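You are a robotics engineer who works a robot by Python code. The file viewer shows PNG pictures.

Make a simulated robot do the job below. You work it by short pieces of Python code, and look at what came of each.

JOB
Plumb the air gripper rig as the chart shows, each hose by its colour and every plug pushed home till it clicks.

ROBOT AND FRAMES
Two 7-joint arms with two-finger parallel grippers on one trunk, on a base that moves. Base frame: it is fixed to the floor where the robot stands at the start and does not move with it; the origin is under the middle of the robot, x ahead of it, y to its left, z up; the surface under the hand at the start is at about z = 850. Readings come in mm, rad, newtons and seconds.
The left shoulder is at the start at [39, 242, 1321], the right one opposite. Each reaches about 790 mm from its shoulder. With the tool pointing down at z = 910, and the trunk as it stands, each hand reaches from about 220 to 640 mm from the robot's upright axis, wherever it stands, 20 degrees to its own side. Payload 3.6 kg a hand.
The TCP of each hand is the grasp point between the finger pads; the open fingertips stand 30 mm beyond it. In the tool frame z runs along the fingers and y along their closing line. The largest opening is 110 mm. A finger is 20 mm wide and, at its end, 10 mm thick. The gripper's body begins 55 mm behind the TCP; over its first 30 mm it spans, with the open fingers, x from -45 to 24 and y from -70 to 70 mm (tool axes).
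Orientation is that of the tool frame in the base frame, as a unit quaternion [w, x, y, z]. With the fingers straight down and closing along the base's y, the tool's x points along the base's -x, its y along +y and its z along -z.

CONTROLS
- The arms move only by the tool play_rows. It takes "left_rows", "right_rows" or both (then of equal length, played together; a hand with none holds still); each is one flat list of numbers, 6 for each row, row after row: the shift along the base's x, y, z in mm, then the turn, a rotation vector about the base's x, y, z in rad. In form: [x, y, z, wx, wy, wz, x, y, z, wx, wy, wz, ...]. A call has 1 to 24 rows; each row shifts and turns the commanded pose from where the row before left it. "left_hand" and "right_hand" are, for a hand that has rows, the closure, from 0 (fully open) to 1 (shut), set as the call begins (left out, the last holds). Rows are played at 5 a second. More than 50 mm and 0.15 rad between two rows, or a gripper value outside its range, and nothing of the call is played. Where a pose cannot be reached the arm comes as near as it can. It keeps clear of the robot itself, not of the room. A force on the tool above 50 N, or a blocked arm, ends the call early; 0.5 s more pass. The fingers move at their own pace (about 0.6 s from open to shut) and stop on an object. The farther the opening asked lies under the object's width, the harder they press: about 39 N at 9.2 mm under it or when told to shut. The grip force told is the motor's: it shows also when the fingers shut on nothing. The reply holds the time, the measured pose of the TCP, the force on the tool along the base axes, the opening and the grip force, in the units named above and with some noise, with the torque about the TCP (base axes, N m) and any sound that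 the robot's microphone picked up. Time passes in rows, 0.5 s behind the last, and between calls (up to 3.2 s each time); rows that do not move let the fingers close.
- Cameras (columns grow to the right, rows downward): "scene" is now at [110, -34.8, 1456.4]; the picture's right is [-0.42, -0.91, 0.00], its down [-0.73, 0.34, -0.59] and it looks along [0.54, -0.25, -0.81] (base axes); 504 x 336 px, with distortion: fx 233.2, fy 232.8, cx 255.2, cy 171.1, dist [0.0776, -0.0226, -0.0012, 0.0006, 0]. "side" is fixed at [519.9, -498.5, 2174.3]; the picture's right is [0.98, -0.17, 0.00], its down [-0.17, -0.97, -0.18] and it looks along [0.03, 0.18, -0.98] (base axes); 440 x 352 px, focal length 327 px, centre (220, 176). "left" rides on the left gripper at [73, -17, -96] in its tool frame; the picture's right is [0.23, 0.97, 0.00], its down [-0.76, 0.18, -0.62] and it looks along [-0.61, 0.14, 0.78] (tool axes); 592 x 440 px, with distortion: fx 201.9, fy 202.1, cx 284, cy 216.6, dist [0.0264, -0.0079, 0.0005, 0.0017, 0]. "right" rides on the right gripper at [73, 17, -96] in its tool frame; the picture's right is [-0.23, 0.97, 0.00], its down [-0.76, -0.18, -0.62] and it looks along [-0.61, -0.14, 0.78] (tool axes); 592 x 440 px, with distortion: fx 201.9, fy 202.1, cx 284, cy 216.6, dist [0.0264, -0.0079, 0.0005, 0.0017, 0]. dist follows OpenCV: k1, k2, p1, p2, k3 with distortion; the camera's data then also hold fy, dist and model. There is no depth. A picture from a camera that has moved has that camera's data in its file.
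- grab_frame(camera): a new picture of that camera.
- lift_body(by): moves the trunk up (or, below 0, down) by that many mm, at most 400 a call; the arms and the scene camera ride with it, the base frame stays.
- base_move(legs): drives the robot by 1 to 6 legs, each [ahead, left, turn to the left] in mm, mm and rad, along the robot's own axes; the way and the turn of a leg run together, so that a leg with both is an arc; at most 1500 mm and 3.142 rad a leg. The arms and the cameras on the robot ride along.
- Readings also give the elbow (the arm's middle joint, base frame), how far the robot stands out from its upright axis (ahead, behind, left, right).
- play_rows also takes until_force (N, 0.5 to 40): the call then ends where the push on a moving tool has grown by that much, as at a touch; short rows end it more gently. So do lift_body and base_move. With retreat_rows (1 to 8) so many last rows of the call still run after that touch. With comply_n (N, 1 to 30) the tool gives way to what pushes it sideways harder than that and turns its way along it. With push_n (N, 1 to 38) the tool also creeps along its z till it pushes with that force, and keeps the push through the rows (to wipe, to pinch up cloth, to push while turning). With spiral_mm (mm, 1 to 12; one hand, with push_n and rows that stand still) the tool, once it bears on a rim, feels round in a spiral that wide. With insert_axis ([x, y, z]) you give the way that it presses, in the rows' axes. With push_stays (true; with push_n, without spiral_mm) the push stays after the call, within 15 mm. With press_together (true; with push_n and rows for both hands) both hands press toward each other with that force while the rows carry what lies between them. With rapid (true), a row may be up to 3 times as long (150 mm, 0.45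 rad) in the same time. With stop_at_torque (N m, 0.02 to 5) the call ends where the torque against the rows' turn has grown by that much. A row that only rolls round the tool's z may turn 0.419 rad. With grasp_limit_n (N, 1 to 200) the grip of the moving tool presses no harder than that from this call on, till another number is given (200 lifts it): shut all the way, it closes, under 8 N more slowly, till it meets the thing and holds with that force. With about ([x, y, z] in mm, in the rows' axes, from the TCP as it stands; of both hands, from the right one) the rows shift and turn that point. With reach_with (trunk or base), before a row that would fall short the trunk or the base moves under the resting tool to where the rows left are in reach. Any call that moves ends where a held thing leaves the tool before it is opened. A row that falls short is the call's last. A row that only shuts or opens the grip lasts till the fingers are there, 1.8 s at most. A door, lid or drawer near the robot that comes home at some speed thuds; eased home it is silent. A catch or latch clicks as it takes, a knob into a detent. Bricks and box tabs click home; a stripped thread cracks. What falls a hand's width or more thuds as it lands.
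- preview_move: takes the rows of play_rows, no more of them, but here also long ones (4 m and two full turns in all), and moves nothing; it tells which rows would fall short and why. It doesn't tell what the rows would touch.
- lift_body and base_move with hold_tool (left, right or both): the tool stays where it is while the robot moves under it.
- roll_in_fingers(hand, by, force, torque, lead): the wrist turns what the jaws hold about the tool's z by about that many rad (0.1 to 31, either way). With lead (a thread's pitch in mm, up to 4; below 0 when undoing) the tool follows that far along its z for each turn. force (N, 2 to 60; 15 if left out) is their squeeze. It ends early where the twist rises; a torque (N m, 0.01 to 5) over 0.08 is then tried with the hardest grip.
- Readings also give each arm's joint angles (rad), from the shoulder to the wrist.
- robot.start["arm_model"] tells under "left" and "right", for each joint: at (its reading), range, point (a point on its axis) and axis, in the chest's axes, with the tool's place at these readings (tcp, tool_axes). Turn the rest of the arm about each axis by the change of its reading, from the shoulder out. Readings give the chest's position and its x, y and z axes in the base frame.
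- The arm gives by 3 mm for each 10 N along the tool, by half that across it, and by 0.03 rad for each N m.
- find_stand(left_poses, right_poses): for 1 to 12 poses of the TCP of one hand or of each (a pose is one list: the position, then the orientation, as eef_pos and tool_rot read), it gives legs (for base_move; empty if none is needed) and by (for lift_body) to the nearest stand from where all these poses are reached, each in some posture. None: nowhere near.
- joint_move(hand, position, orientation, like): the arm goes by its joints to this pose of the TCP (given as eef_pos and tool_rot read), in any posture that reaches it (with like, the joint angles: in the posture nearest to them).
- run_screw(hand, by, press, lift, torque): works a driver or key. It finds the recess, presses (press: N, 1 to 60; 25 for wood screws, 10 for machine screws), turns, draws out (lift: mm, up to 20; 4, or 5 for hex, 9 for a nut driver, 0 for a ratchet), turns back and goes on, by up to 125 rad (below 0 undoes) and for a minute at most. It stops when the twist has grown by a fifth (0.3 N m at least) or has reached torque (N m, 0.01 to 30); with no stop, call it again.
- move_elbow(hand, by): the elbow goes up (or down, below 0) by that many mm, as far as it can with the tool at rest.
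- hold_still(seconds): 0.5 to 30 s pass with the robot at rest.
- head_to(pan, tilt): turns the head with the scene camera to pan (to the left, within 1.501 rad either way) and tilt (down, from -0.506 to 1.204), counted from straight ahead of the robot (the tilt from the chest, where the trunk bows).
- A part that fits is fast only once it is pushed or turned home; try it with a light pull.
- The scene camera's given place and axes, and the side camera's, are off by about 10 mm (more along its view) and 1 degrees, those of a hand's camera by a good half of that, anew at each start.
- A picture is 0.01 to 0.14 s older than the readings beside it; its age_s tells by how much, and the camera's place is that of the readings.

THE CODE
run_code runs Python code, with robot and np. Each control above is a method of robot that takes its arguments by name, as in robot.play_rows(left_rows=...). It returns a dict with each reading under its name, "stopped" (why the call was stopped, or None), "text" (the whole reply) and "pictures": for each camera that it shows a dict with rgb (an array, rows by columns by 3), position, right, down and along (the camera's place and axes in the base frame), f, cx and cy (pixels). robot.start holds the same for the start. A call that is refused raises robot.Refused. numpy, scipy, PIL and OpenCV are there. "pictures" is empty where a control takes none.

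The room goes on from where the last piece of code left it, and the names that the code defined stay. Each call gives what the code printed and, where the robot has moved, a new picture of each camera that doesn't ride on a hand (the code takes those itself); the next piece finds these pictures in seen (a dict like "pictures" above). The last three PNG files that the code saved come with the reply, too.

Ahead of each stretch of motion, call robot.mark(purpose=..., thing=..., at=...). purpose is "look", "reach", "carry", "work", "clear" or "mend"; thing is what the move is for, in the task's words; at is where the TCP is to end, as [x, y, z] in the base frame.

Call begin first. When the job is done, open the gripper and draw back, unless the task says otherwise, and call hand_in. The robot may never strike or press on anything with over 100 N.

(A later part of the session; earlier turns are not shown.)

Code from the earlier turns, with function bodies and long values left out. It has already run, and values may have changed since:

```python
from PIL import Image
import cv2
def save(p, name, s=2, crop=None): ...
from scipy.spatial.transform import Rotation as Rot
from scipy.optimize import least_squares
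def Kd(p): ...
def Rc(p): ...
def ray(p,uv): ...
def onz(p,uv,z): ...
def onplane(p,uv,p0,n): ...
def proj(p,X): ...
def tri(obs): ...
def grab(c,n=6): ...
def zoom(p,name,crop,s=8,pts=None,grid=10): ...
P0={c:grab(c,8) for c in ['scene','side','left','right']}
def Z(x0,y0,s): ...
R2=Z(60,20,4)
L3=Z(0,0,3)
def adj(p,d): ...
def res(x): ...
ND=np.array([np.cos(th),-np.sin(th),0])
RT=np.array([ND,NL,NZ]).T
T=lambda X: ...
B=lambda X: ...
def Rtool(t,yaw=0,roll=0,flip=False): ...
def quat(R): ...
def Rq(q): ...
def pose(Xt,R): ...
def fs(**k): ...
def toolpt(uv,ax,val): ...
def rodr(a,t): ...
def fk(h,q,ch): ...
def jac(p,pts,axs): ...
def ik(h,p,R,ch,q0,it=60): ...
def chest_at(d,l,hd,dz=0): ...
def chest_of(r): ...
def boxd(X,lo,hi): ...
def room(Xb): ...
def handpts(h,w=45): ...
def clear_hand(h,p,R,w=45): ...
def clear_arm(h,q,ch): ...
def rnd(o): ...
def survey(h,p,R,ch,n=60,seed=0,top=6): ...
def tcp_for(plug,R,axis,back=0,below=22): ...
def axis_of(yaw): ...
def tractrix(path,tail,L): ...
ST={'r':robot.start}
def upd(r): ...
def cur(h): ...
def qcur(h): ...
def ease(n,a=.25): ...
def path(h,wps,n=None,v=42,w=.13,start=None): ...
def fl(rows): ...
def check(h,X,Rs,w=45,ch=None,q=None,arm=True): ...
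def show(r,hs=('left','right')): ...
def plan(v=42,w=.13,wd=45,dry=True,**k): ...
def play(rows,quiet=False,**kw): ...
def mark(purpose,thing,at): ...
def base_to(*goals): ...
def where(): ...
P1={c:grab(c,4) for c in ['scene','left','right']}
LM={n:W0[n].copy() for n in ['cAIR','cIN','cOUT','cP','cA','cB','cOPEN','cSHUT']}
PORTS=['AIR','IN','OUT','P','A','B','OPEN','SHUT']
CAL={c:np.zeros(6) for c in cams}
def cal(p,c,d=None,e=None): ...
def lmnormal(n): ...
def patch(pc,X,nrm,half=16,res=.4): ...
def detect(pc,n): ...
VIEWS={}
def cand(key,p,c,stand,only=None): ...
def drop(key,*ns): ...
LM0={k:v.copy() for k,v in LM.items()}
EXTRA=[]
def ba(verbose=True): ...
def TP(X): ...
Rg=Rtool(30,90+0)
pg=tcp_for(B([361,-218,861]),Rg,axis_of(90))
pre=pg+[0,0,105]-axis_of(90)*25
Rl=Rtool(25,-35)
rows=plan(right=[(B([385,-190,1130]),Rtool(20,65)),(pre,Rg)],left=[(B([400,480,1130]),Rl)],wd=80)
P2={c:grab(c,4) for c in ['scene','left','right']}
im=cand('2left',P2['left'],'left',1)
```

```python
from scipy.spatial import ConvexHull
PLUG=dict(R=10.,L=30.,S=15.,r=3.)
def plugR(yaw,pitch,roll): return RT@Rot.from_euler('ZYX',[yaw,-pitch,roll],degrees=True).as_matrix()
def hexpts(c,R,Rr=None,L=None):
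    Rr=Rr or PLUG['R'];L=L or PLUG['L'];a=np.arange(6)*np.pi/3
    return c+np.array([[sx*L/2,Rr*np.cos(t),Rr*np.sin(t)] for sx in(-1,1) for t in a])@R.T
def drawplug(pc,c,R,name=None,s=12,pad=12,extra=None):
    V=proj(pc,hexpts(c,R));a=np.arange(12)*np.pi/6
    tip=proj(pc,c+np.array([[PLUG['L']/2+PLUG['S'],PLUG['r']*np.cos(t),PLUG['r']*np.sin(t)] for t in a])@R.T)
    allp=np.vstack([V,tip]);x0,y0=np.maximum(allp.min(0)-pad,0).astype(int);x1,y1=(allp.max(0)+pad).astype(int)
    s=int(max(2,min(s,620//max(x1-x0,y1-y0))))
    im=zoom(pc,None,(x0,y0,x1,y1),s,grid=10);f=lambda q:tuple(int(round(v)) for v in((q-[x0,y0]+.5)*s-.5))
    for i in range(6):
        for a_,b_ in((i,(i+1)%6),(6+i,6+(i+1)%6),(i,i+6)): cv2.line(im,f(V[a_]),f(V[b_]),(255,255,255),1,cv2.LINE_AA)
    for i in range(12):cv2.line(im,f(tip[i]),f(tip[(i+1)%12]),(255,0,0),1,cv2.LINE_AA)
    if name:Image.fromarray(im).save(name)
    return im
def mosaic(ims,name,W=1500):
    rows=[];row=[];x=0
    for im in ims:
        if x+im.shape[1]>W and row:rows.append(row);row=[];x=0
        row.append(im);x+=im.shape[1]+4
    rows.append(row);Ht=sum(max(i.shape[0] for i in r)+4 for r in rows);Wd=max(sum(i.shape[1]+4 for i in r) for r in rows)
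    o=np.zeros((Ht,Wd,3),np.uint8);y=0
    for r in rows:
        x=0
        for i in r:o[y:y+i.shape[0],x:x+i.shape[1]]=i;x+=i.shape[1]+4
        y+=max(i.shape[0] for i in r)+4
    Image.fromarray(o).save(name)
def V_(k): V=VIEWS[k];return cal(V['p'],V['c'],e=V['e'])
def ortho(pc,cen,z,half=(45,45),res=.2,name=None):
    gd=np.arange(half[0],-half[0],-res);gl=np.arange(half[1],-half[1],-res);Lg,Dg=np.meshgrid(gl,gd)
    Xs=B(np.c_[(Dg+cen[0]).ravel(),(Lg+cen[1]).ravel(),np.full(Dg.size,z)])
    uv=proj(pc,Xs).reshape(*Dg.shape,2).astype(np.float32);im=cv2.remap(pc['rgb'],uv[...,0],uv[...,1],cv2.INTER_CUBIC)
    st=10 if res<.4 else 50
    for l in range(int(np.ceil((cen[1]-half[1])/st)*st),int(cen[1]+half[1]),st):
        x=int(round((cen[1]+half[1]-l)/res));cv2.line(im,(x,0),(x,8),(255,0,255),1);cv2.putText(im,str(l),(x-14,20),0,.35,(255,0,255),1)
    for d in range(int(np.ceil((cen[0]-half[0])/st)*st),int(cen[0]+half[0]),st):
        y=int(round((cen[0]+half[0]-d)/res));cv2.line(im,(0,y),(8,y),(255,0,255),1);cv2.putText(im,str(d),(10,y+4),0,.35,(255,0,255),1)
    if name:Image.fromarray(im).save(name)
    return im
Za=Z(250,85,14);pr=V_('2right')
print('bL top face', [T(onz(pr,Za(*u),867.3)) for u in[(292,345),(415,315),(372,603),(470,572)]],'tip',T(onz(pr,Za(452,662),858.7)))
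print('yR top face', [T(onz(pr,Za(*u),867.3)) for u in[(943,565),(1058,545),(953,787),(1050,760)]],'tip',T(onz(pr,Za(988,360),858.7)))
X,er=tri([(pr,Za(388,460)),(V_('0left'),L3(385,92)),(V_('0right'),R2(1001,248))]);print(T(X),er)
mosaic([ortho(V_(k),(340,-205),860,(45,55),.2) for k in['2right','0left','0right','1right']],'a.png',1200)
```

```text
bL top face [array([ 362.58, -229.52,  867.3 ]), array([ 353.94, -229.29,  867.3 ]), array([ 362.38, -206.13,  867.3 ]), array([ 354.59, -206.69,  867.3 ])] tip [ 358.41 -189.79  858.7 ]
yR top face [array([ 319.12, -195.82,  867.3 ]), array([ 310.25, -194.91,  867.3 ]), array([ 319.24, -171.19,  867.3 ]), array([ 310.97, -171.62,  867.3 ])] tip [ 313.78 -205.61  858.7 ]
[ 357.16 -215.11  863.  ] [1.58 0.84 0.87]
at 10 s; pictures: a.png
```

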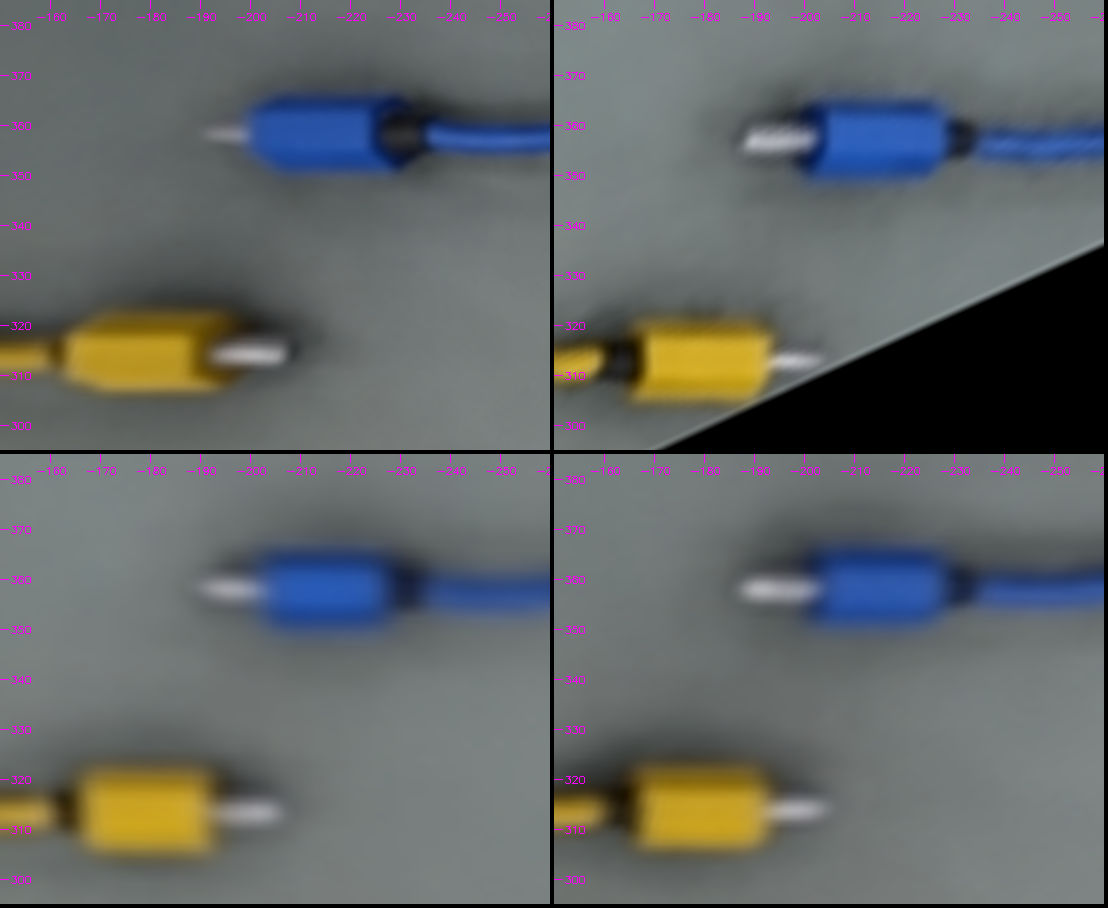

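```python
PLUG.update(R=8.1,L=24.,S=14.,r=2.4)
Rg=Rtool(25,90);ax=axis_of(90);pg=tcp_for(B([357.5,-215,857.5]),Rg,ax,back=1,below=25)
print(T(pg))
mark('reach','blue hose plug',pg)
rows=plan(right=[(pg+[0,0,45]-ax*3,Rg),(pg+[0,0,6],Rg)],v=28,dry=False)
r=play(rows)
P3=grab('right',4);pc=cal(P3,'right')
mosaic([drawplug(pc,B([357.5,-215,857.5]),plugR(90,0,0),pad=40),cand('3right',P3,'right',1)[:,:700]],'a.png')
save(P3,'b.png',2)
```

```text
[ 357.5  -227.66  882.5 ]
right T [ 357.  -227.2  891.2] z [ 0.    0.42 -0.91] x [-0.   -0.91 -0.42] F [ 0.1 -0.2 -0.3] tq [ 0.   -0.01  0.  ] w 41.9 0.0 q [ 1.46  1.68 -2.4   1.61  2.5  -0.76 -1.86] elbow [ 197. -300. 1306.]
stopped: None | time_s: 11.3 ; right joints allow a turn about the tool's z of: [4.887, -1.222] ; stops so far: 1
at 11 s; pictures: scene, side, a.png, b.png
```

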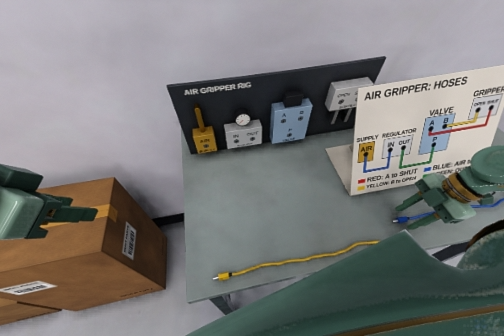

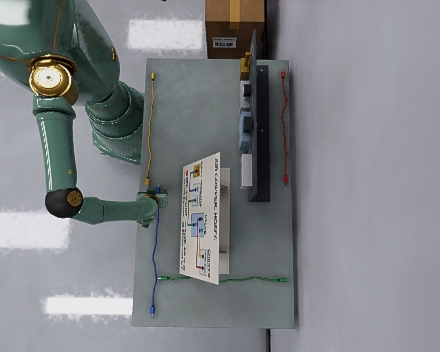

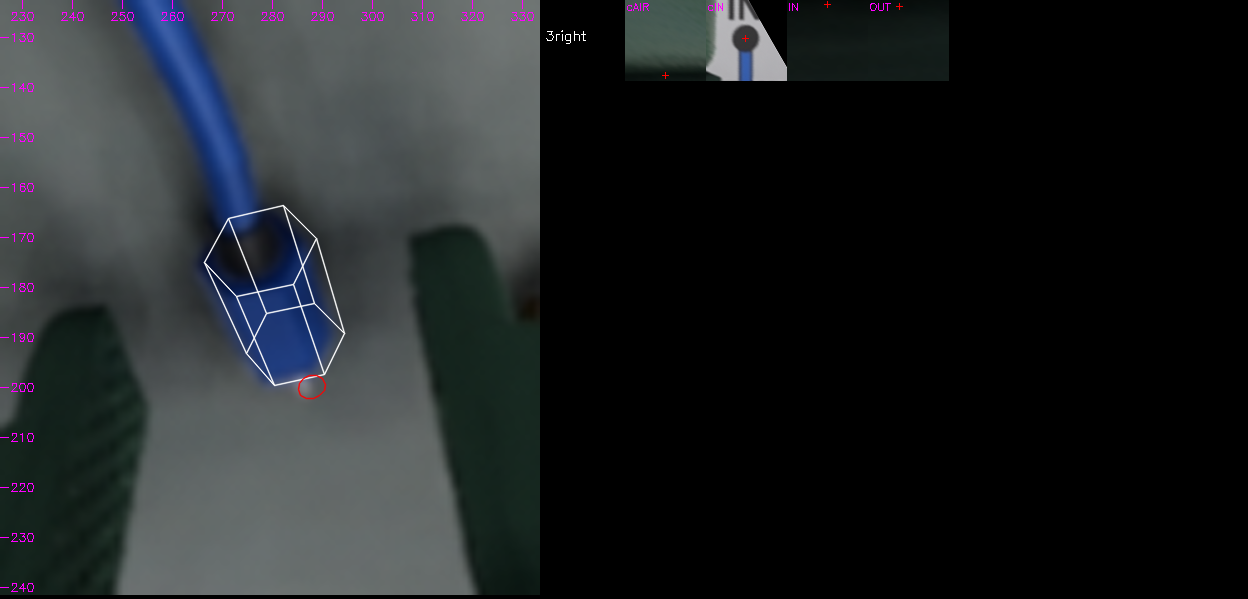

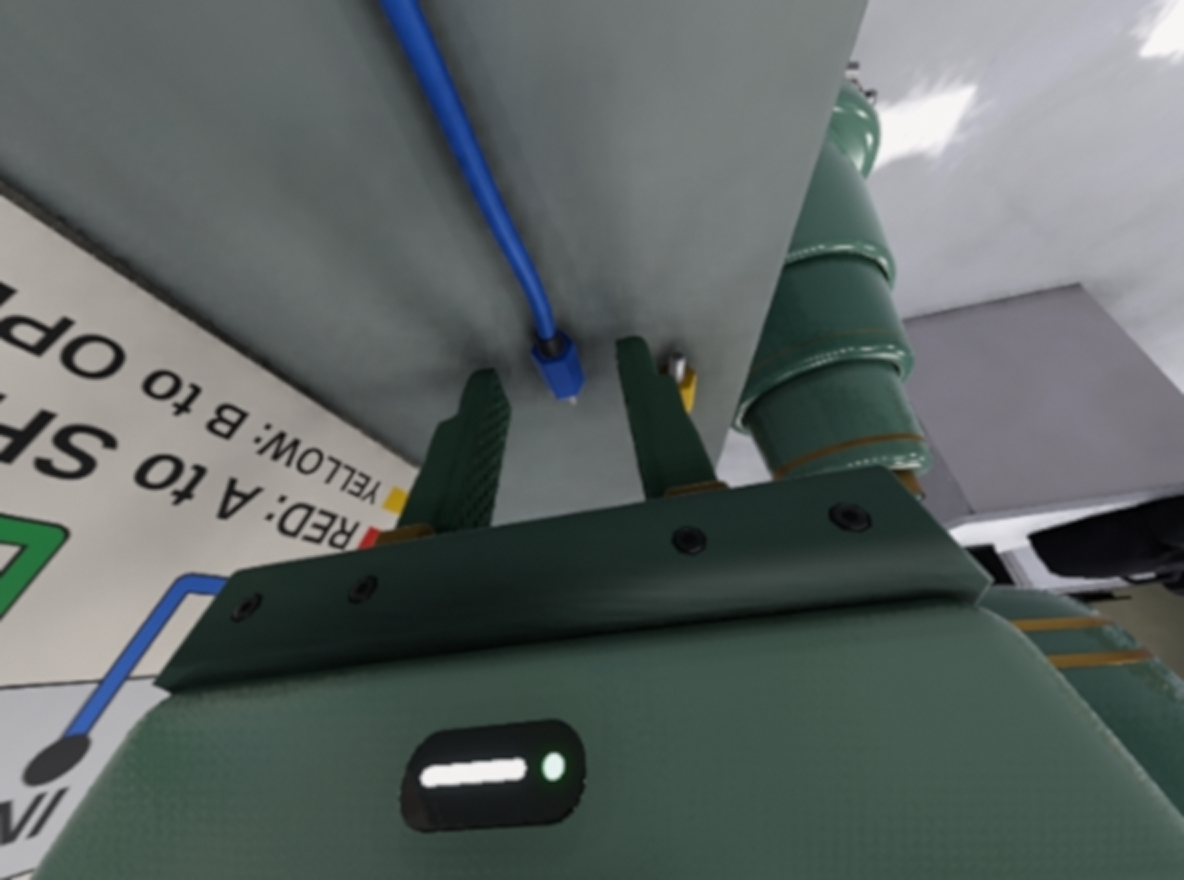

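```python
drop('3right','cAIR','IN','OUT')
print({k:v for k,v in P3.items() if k not in('rgb',)})
p,R=cur('right');print('cam from reading',p+R@[73,17,-96],'cam in start', (P0['right']['position']-np.array(robot.start['right_eef_pos']))@Rq(robot.start['right_tool_rot']))
rows=np.zeros((7,6));rows[:6,2]=-2.2;rows[0,:3]+=ND*1.2;rows[6,2]=1.0
r=play({'right':rows},until_force=2.5,retreat_rows=1);print(r['text'])
```

```text
{'position': array([ 267.6, -395.2,  945.7]), 'right': array([-0.91,  0.39,  0.09]), 'down': array([0.26, 0.39, 0.89]), 'along': array([ 0.31,  0.83, -0.45]), 'f': 201.9, 'cx': 284.0, 'cy': 216.6, 'fy': 202.1, 'dist': array([ 0.03, -0.01,  0.  ,  0.  ,  0.  ]), 'model': 'radial', 'age_s': 0.02, 'reading': {'stopped': None, 'text': 'taken', 'taken': ''}}
cam from reading [ 266.98 -394.49  947.57] cam in start [ 71.87  16.84 -94.5 ]
right T [ 358.1 -228.   881.6] z [ 0.    0.42 -0.91] x [-0.   -0.91 -0.42] F [-0.   0.7  0.3] tq [ 0.01 -0.05  0.01] w 41.9 0.0 q [ 1.45  1.64 -2.43  1.58  2.55 -0.73 -1.92] elbow [ 207. -297. 1302.]
stopped: None | time_s: 13.6 ; right joints allow a turn about the tool's z of: [4.887, -1.047] ; a touch in row 6; it went on from row 7 ; stops so far: 1
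time_s: 13.6
left_eef_pos: [486.2, 391.7, 1129.9]
left_tool_rot: [0.199, 0.382, 0.899, -0.084]
left_ft_force: [-0.9, 0.4, -0.5]
left_torque: [0.01, 0.03, 0.04]
left_grip_width: 41.9
left_finger_force: 0.0
left_joint angles: [1.611, 1.051, -1.641, 2.358, 1.667, -1.347, 0.934]
left_elbow: [328.0, 720.7, 1319.6]
right_eef_pos: [305.8, -294.4, 881.6]
right_tool_rot: [0.166, -0.617, 0.757, 0.136]
right_ft_force: [0.1, 0.7, 0.3]
right_torque: [0.0, -0.05, 0.01]
right_grip_width: 41.9
right_finger_force: 0.0
right_joint angles: [1.454, 1.642, -2.433, 1.58, 2.553, -0.731, -1.915]
right_elbow: [144.3, -332.2, 1301.9]
right joints allow a turn about the tool's z of: [4.887, -1.047]
a touch in row 6; it went on from row 7
trunk travel left (down, up): [-438.0, 325.0]
robot x, y, heading: [111.2, 217.7, 0.003]
stands out: [417.0, 306.0, 561.0, 656.0]
chest position: [129.8, 220.4, 1323.8]
chest axes: [[0.9986, 0.0036, -0.0528], [-0.0036, 1.0, 0.0001], [0.0528, 0.0001, 0.9986]]
head pan, tilt: [-0.433, 0.939]
stops so far: 1
at 14 s; pictures: scene, side
```

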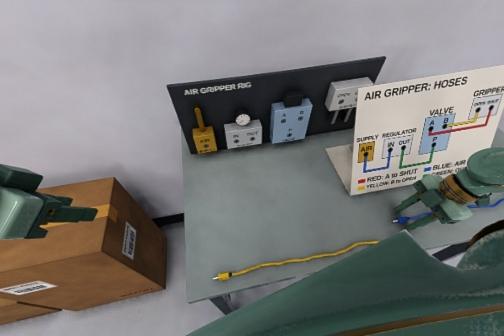

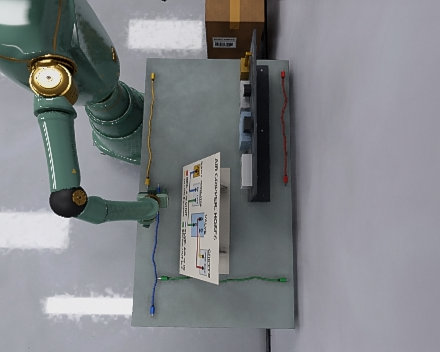

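```python
P4=grab('right',4)
r=play({'right':np.zeros((1,6))},right_hand=1.0)
P5=grab('right',6);pc=cal(P5,'right');p,R=cur('right')
print('cam in tool',(P5['position']-p)@R, (P4['position']-p)@R)
mosaic([drawplug(cal(P4,'right'),B([358.3,-215,857.5]),plugR(90,0,0),pad=25),drawplug(pc,B([358.3,-215,857.5]),plugR(90,0,0),pad=25)],'a.png')
zoom(P5,'b.png',(240,160,330,240),12,grid=5)
```

```text
right T [ 358.9 -229.   882. ] z [ 0.    0.42 -0.91] x [-0.   -0.91 -0.42] F [-0.5 -0.3  0.6] tq [ 0.02 -0.02 -0.04] w 14.3 39.0 q [ 1.45  1.64 -2.44  1.57  2.56 -0.73 -1.92] elbow [ 209. -301. 1302.]
stopped: None | time_s: 14.1 ; right joints allow a turn about the tool's z of: [4.887, -1.047] ; stops so far: 1
cam in tool [ 71.69  16.08 -93.31] [ 72.11  16.25 -95.16]
at 14 s; pictures: scene, side, a.png, b.png
```

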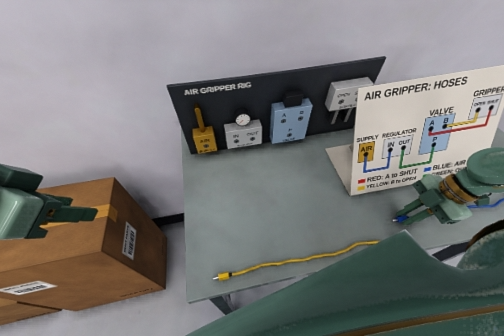

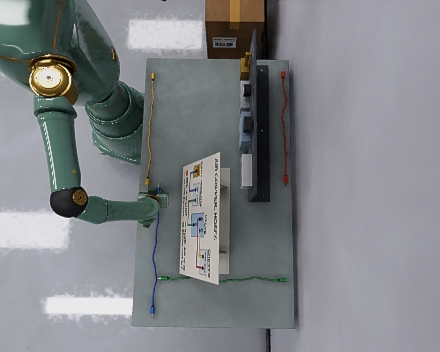

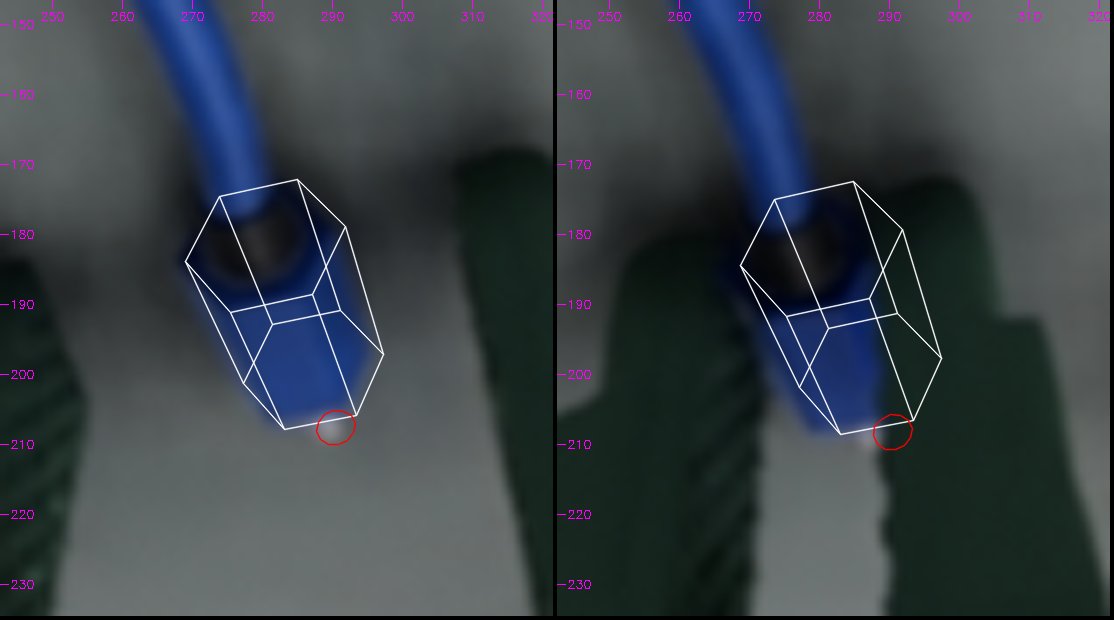

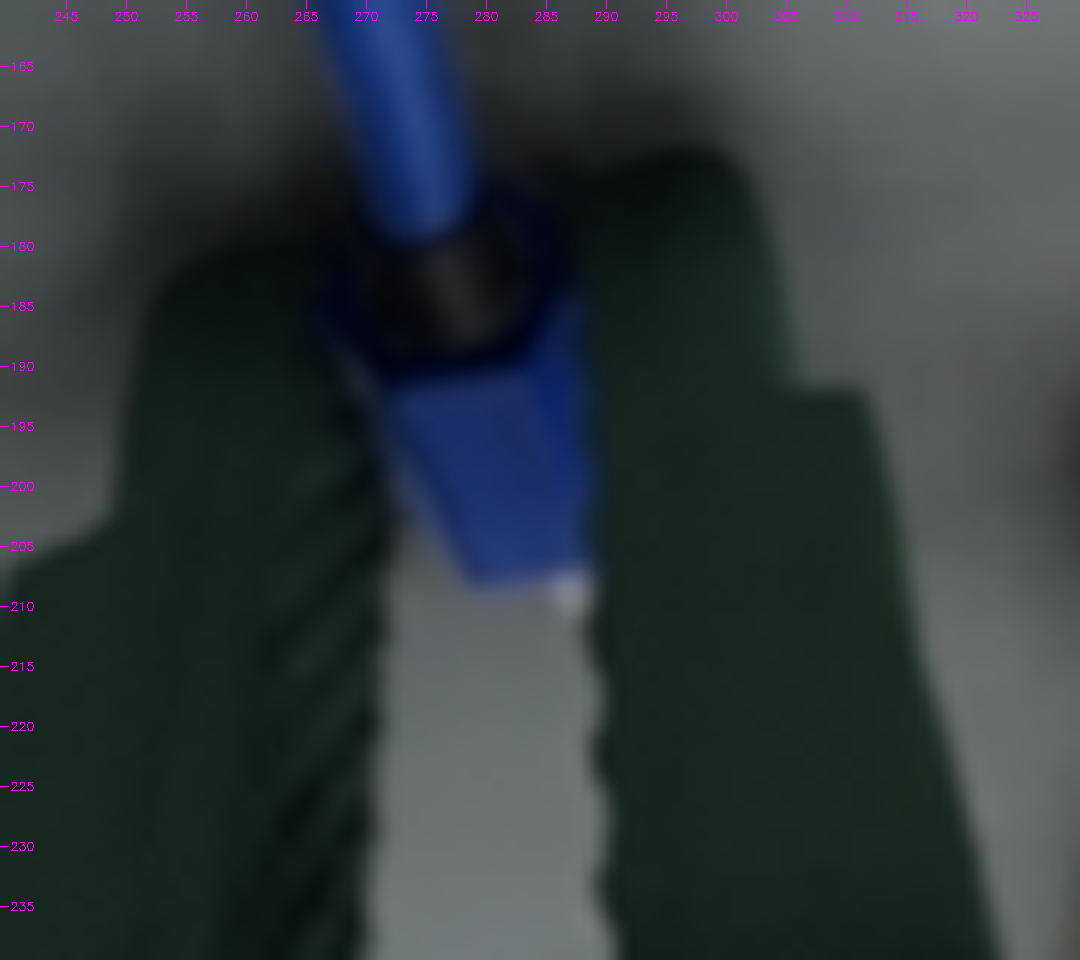

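```python
ps=[robot.grab_frame(camera='right')['pictures']['right'] for i in range(8)]
print(np.array([q['position'] for q in ps])); print(np.array([q['along'] for q in ps])*1000)
print(P4['position'],P4['along']*1000,P5['position'],P5['along']*1000)
print([float(np.abs(q['rgb'].astype(float)-ps[0]['rgb']).mean()) for q in ps])
print(ST['r']['right_eef_pos'],ST['r']['right_tool_rot'])
pf=fk('right',qcur('right'),chest_of(ST['r']));print(pf[0])
```

```text
[[ 269.6 -394.4  936.5]
 [ 269.6 -394.4  936.5]
 [ 269.6 -394.4  936.5]
 [ 269.6 -394.4  936.5]
 [ 269.6 -394.4  936.5]
 [ 269.6 -394.4  936.5]
 [ 269.6 -394.4  936.5]
 [ 269.6 -394.4  936.5]]
[[ 316.5  832.9 -453.9]
 [ 316.5  832.9 -453.9]
 [ 316.5  832.9 -453.9]
 [ 316.5  832.9 -453.9]
 [ 316.5  832.9 -453.9]
 [ 316.5  832.9 -453.9]
 [ 316.5  832.9 -453.9]
 [ 316.5  832.9 -453.9]]
[ 269.2 -395.5  938. ] [ 317.   832.2 -454.8] [ 269.6 -394.4  936.5] [ 316.5  832.9 -453.9]
[0.0, 4.844320741195741, 4.964817516380016, 5.51755605036855, 1.5041717854217853, 2.8577433968058967, 0.8363725941850941, 1.1582923832923833]
[306.4, -295.5, 882.0] [0.167, -0.617, 0.757, 0.136]
[ 307.55 -295.45  881.75]
at 14 s; pictures: none, as the robot has not moved
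```

```python
g4=cv2.cvtColor(P4['rgb'],cv2.COLOR_RGB2GRAY);g5=cv2.cvtColor(P5['rgb'],cv2.COLOR_RGB2GRAY)
m=np.zeros_like(g4);m[150:275,5:190]=255
pt=cv2.goodFeaturesToTrack(g4,12,.1,15,mask=m);p5,stt,er=cv2.calcOpticalFlowPyrLK(g4,g5,pt,None)
c4,c5=cal(P4,'right'),cal(P5,'right')
for a,b in zip(pt[:,0],p5[:,0]):
    X=onplane(c4,a,LM['cIN'],lmnormal('cIN'));print(a,'seen',b-a,'predicted',proj(c5,X)-a)
```

```text
[118. 260.] seen [0.61 1.04] predicted [-2.2   1.71]
[148. 229.] seen [0.55 0.94] predicted [-1.69  1.15]
[174. 272.] seen [6.65 0.39] predicted [-1.08  1.31]
[135. 267.] seen [0.59 0.93] predicted [-1.8   1.63]
[136. 238.] seen [0.58 0.95] predicted [-1.9   1.33]
[ 21. 221.] seen [0.52 1.58] predicted [-5.07  1.88]
[ 84. 258.] seen [0.65 1.19] predicted [-3.04  1.98]
[107. 223.] seen [0.63 1.12] predicted [-2.63  1.36]
[ 85. 213.] seen [0.63 1.16] predicted [-3.25  1.36]
[156. 271.] seen [0.59 0.74] predicted [-1.39  1.47]
[ 95. 244.] seen [0.59 1.21] predicted [-2.83  1.71]
[134. 222.] seen [0.56 1.02] predicted [-2.01  1.17]
at 14 s; pictures: none, as the robot has not moved
```

```python
def bright(p,g=.55):
    q=dict(p);q['rgb']=(255*(p['rgb']/255.)**g).astype(np.uint8);return q
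mosaic([zoom(bright(P2['right']),None,(260,92,292,137),15,grid=5),zoom(bright(P4),None,(262,168,302,215),15,grid=5)],'a.png')
mosaic([zoom(bright(P3),None,(260,160,300,207),15,grid=5),zoom(bright(P5),None,(260,168,300,215),15,grid=5)],'b.png')
```

```text
at 14 s; pictures: a.png, b.png
```

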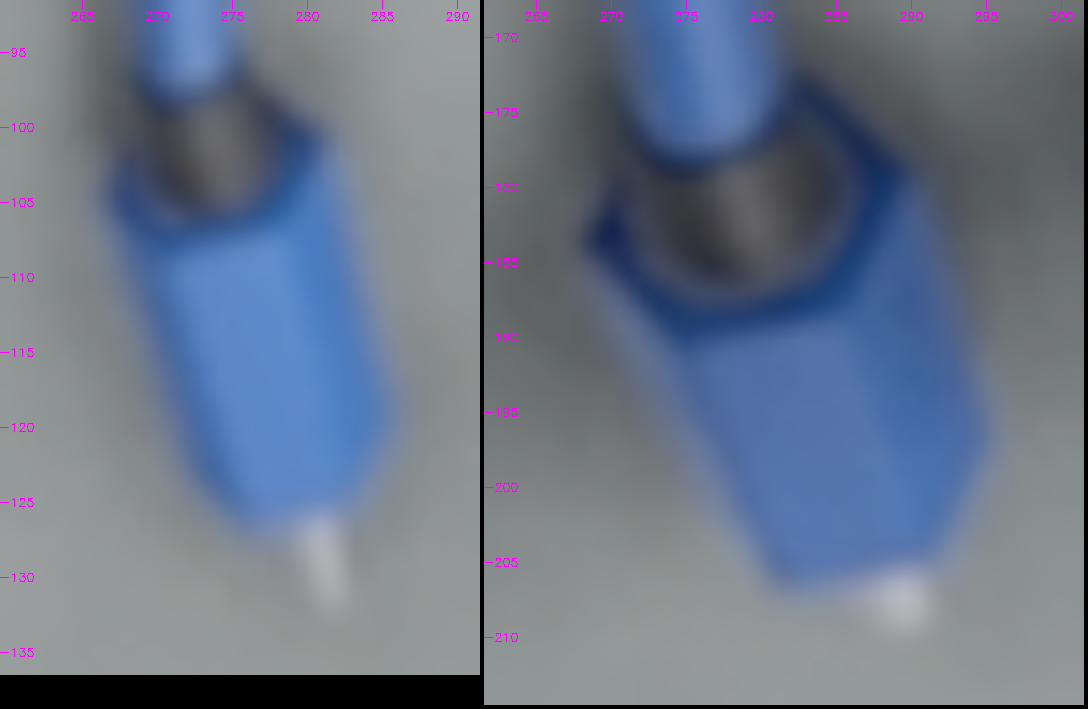

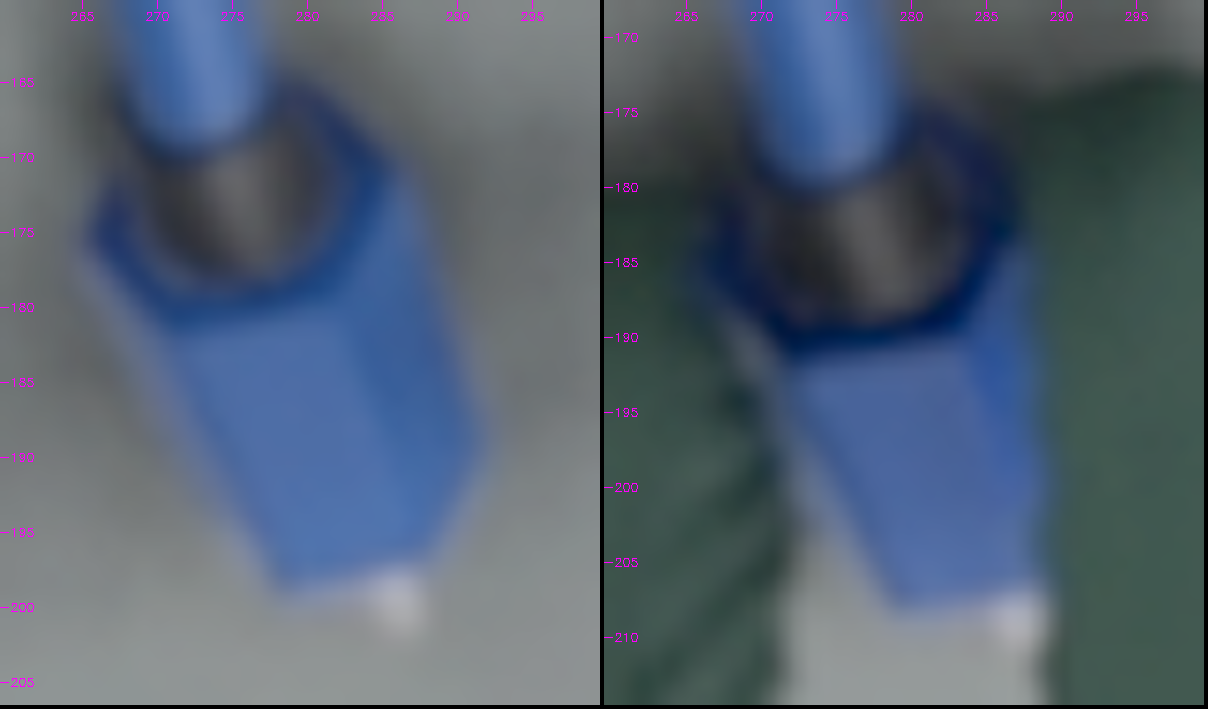

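```python
def feat(c,R,k,Rr=None,L=None,S=None):
    L=L or PLUG['L'];S=S or PLUG['S']
    if k=='tip': return c+R@[L/2+S,0,0]+[0,0,PLUG['r']*.9]
    return hexpts(c,R,Rr,L)[k]
def pts(Zf,off,d): return {k:np.array(Zf(a-off,b)) for k,(a,b) in d.items()}
O2=pts(Z(260,92,15),0,{0:(325,128),1:(278,226),2:(166,254),3:(101,190),6:(400,415),7:(352,513),8:(250,540),'tip':(336,615)})
O4=pts(Z(262,168,15),484,{0:(910,168),1:(848,315),2:(683,350),3:(580,240),6:(998,435),7:(935,560),8:(782,597),'tip':(912,633)})
O3=pts(Z(260,160,15),0,{0:(400,160),1:(335,298),2:(170,332),3:(82,238),6:(494,440),7:(432,565),8:(283,602),'tip':(408,638)})
O5=pts(Z(260,168,15),604,{1:(962,333),2:(790,362),8:(898,612),'tip':(1022,645),3:(692,268)})
def res(x):
    c=B(x[:3]);R=plugR(x[3],0,0);r=[]
    for i,(p,O) in enumerate([(P2['right'],O2),(P3,O3),(P4,O4)]):
        e=x[7+6*i:13+6*i]*[1,1,1,.003,.003,.003];pc=cal(p,'right',e=e)
        for k,uv in O.items(): r+=list((proj(pc,feat(c,R,k,*x[4:7]))-uv)/.4)
        r+=list(e/([.7]*3+[.002]*3))
    return np.array(r)
so=least_squares(res,np.r_[358,-215,857.5,90,8.1,24,14,np.zeros(18)]);print(so.x[:7],np.sqrt(np.diag(np.linalg.inv(so.jac.T@so.jac)))[:7],np.abs(so.fun).max())
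PLUG.update(R=so.x[4],L=so.x[5],S=so.x[6])
e4=so.x[19:25]*[1,1,1,.003,.003,.003];c4=cal(P4,'right',e=e4);cc4=(B(so.x[:3])-c4['position'])@Rc(c4);print('centre in camera',cc4,np.linalg.norm(cc4))
def fit_held(pc,O,R0,rng,sr=1.,sp=1.5):
    """plug pose in the camera frame from corners; R0: expected plug axes (base)"""
    def f(x):
        c=pc['position']+Rc(pc)@x[:3];R=R0@Rot.from_euler('ZYX',[x[3],-x[4],x[5]],degrees=True).as_matrix()
        return np.r_[np.concatenate([(proj(pc,feat(c,R,k))-uv)/.4 for k,uv in O.items()]),(np.linalg.norm(x[:3])-rng)/sr,x[3]/1.5,x[4]/sp,x[5]/20]
    so=least_squares(f,np.r_[cc4,0,0,0]);x=so.x
    print('in camera',x[:3],'yaw pitch roll',x[3:],'max res',np.abs(so.fun).max())
    return x[:3],Rc(pc).T@R0@Rot.from_euler('ZYX',[x[3],-x[4],x[5]],degrees=True).as_matrix()
pc=cal(P5,'right');HELD={'right':fit_held(pc,O5,plugR(90,0,0),np.linalg.norm(cc4))}
p,R=cur('right');cw=pc['position']+Rc(pc)@HELD['right'][0];print('centre',T(cw),'tcp',T(p))
def cam_in_tool(h):
    sg=1 if h=='right' else -1
    p=P0[h];Rt=Rq(robot.start[h+'_tool_rot']);Rn=Rt.T@Rc(p);t=np.array([72.5,17*sg,-95.2])
    return t+Rn@CAL[h][:3],Rn@Rot.from_rotvec(CAL[h][3:]).as_matrix()
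def held_tool(h):
    t,Rn=cam_in_tool(h);return t+Rn@HELD[h][0],Rn@HELD[h][1]
print('in tool',held_tool('right')[0],held_tool('right')[1][:,0])
def tcp_at(h,port,gap,R): return LM[port]-ND*(gap+PLUG['S']+PLUG['L']/2)-R@held_tool(h)[0]
Ri=Rtool(25,0);pi=tcp_at('right','AIR',45,Ri)+[0,0,0]
wps=[(B([355,-205,935]),Rg),(B([360,-60,1005]),Rtool(25,75)),(B([410,140,1020]),Rtool(25,45)),(B([500,262,985]),Rtool(25,12)),(pi,Ri)]
rows=plan(right=wps,wd=16);print(T(pi))
```

```text
[ 359.02 -214.73  856.7    90.14    7.93   23.77   14.57] [0.59 2.65 2.25 0.28 0.19 0.52 0.55] 1.5155919394409523
centre in camera [ -0.95 -19.24 149.77] 151.00651964804456
in camera [ -2.79 -18.35 149.93] yaw pitch roll [-0.62 -0.33 -0.51] max res 1.0138914858460168
centre [ 361.35 -213.13  855.82] tcp [ 358.86 -228.95  882.  ]
in tool [-2.51 -1.35 28.56] [-0.9  -0.01  0.43]
right rows 22 hand {'table': 2, 'blocks': 68, 'chart': 73} arm {} ikfail 4 q [ 1.35  0.25 -1.86  1.39  1.27 -1.37  2.  ]
right hand would fall short: row 10, 11 (row 10: joint 4 at its end (1 is at the shoulder); short by 23.0 mm and 0.052 rad; another posture of the arm reaches the last pose; with reach_with the robot looks for a place from which the rows are in reach)
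[597.74 277.17 945.07]
at 14 s; pictures: scene, side
```

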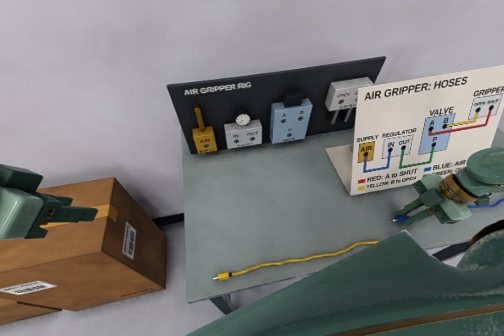

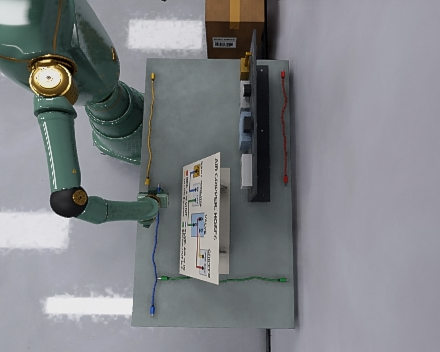

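```python
wps=[(B([357,-205,920]),Rg),(B([372,-70,955]),Rtool(25,85)),(B([440,100,975]),Rtool(25,62)),(B([520,250,965]),Rtool(25,20)),(pi,Ri)]
rows=plan(right=wps,wd=16);print(T(pi))
print(tractrix([T(a[0])[:2] for a in wps]+[[660,276]],[358,-673],440))
```

```text
right rows 22 hand {'table': 2, 'blocks': 68, 'chart': 73} arm {} ikfail 0 q [ 1.25  0.27 -1.71  1.39  1.22 -1.47  1.96]
every row is in reach
[597.74 277.17 945.07]
(array([ 437.94, -103.86]), np.float64(-120.30983572436541))
at 14 s; pictures: scene, side
```

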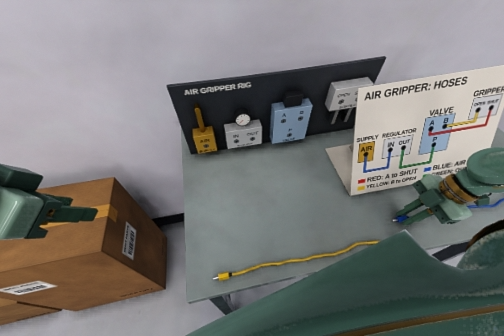

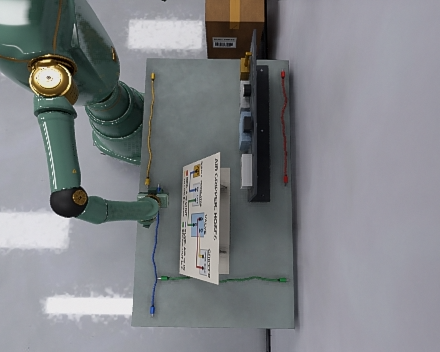

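```python
wps=[(B([357,-205,920]),Rg),(B([368,-70,950]),Rtool(25,87)),(B([425,110,985]),Rtool(25,70)),(B([490,290,1010]),Rtool(25,35)),(B([550,295,985]),Rtool(25,8)),(pi,Ri)]
rows=plan(right=wps,wd=16)
pv=robot.preview_move(right_rows=fl(rows['right'][:24]))['text']
if 'every row' in pv:
    mark('carry','blue hose to AIR',pi)
    r=play(rows)
    P6={c:grab(c,5) for c in['scene','left','right']}
    save(P6['right'],'a.png',2)
    Image.fromarray(np.vstack([cand('6'+c,P6[c],c,1) for c in['left','right']])).save('c.png')
    zoom(bright(P6['right'],.7),'b.png',(245,160,325,250),10,grid=5)
```

```text
right rows 26 hand {'table': 2, 'blocks': 68, 'chart': 73} arm {} ikfail 0 q [ 1.29  0.26 -1.76  1.39  1.24 -1.43  1.98]
every row is in reach
right T [363.1 -98.2 944.9] z [ 0.02  0.42 -0.91] x [-0.03 -0.91 -0.42] F [-0.2 -0.5  0.5] tq [ 0.    0.   -0.01] w 0.0 30.3 q [ 1.24  1.71 -2.04  2.1   1.82 -0.68 -1.01] elbow [ 191. -298. 1320.]
stopped: stopped in row 9 (right hand): the held thing left the tool; the commanded pose is now the measured one | time_s: 16.2 ; right joints allow a turn about the tool's z of: [4.014, -1.92] ; stops so far: 1 ; stopped in row 9 (right hand): the held thing left the tool; the commanded pose is now the measured one
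at 16 s; pictures: scene, side, a.png, c.png, b.png
```

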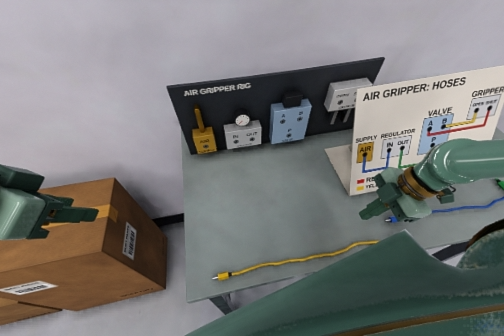

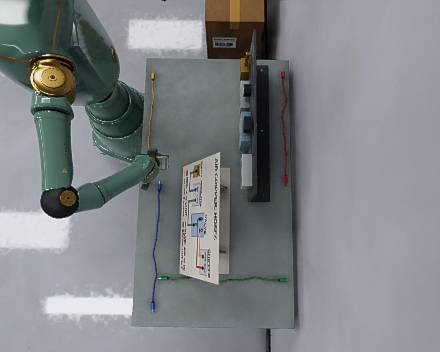

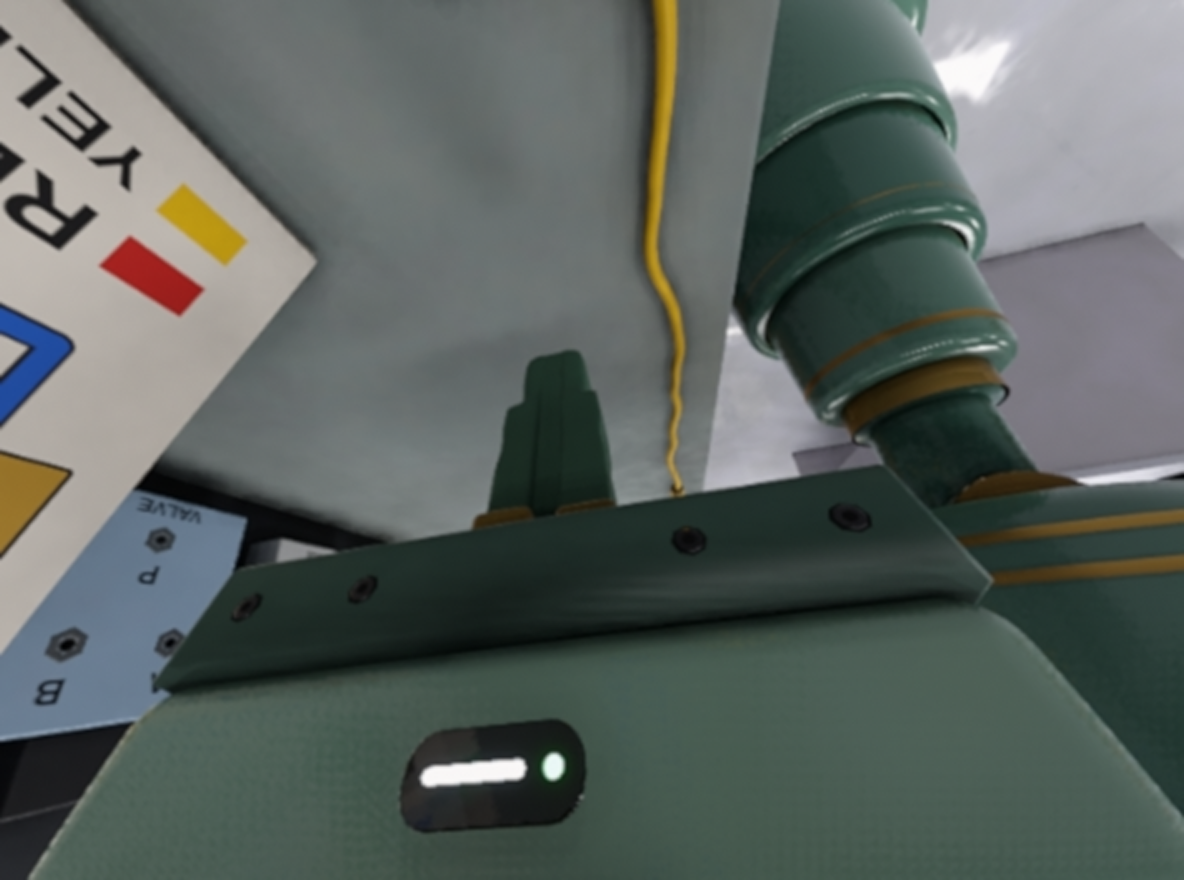

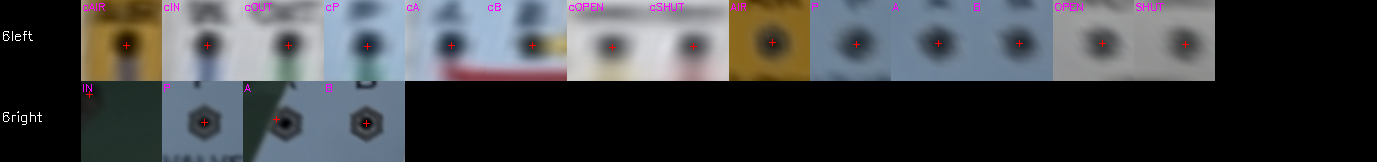

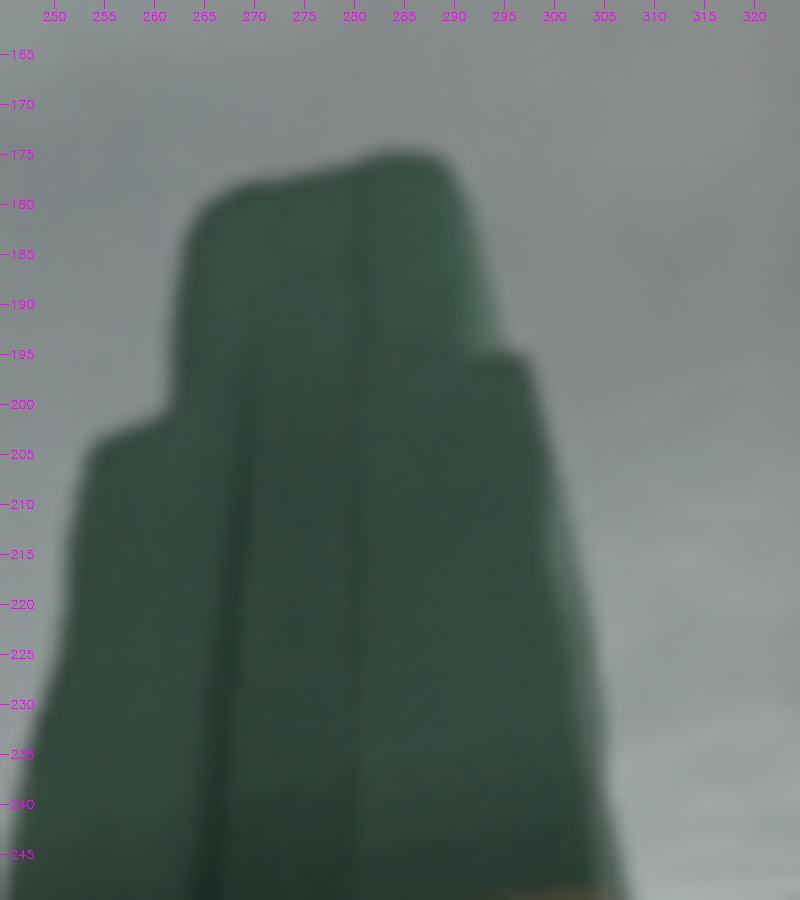

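```python
drop('6right','IN','A')
def toolview(p,h,yv,name=None):
    t,Rn=cam_in_tool(h);q=dict(p);q['position']=t;q['right'],q['down'],q['along']=Rn.T
    res=.1;gx=np.arange(-25,25,res);gz=np.arange(-20,42,res);Xg,Zg=np.meshgrid(gx,gz)
    uv=proj(q,np.c_[Xg.ravel(),np.full(Xg.size,yv),Zg.ravel()]).reshape(*Xg.shape,2).astype(np.float32)
    im=cv2.remap(bright(p,.6)['rgb'],uv[...,0],uv[...,1],cv2.INTER_CUBIC)
    f=lambda x,z:(int((x+25)/res),int((z+20)/res));cv2.rectangle(im,f(-10,-20),f(10,30),(255,0,255),1);return im
mosaic([toolview(P1['right'],'right',-55),toolview(P1['right'],'right',55),toolview(P1['left'],'left',-55),toolview(P1['left'],'left',55),zoom(bright(P0['scene']),None,(355,10,470,70),8),],'a.png',1520)
ps=cal(P6['scene'],'scene');P6['side']=grab('side',5);sd6=cal(P6['side'],'side')
mosaic([zoom(bright(P6['scene'],.7),None,(345,165,460,235),8),ortho(V_('6left'),(345,-190),857,(45,55),.2),ortho(sd6,(370,-430),857,(80,300),.5)],'b.png')
```

```text
at 16 s; pictures: a.png, b.png
```

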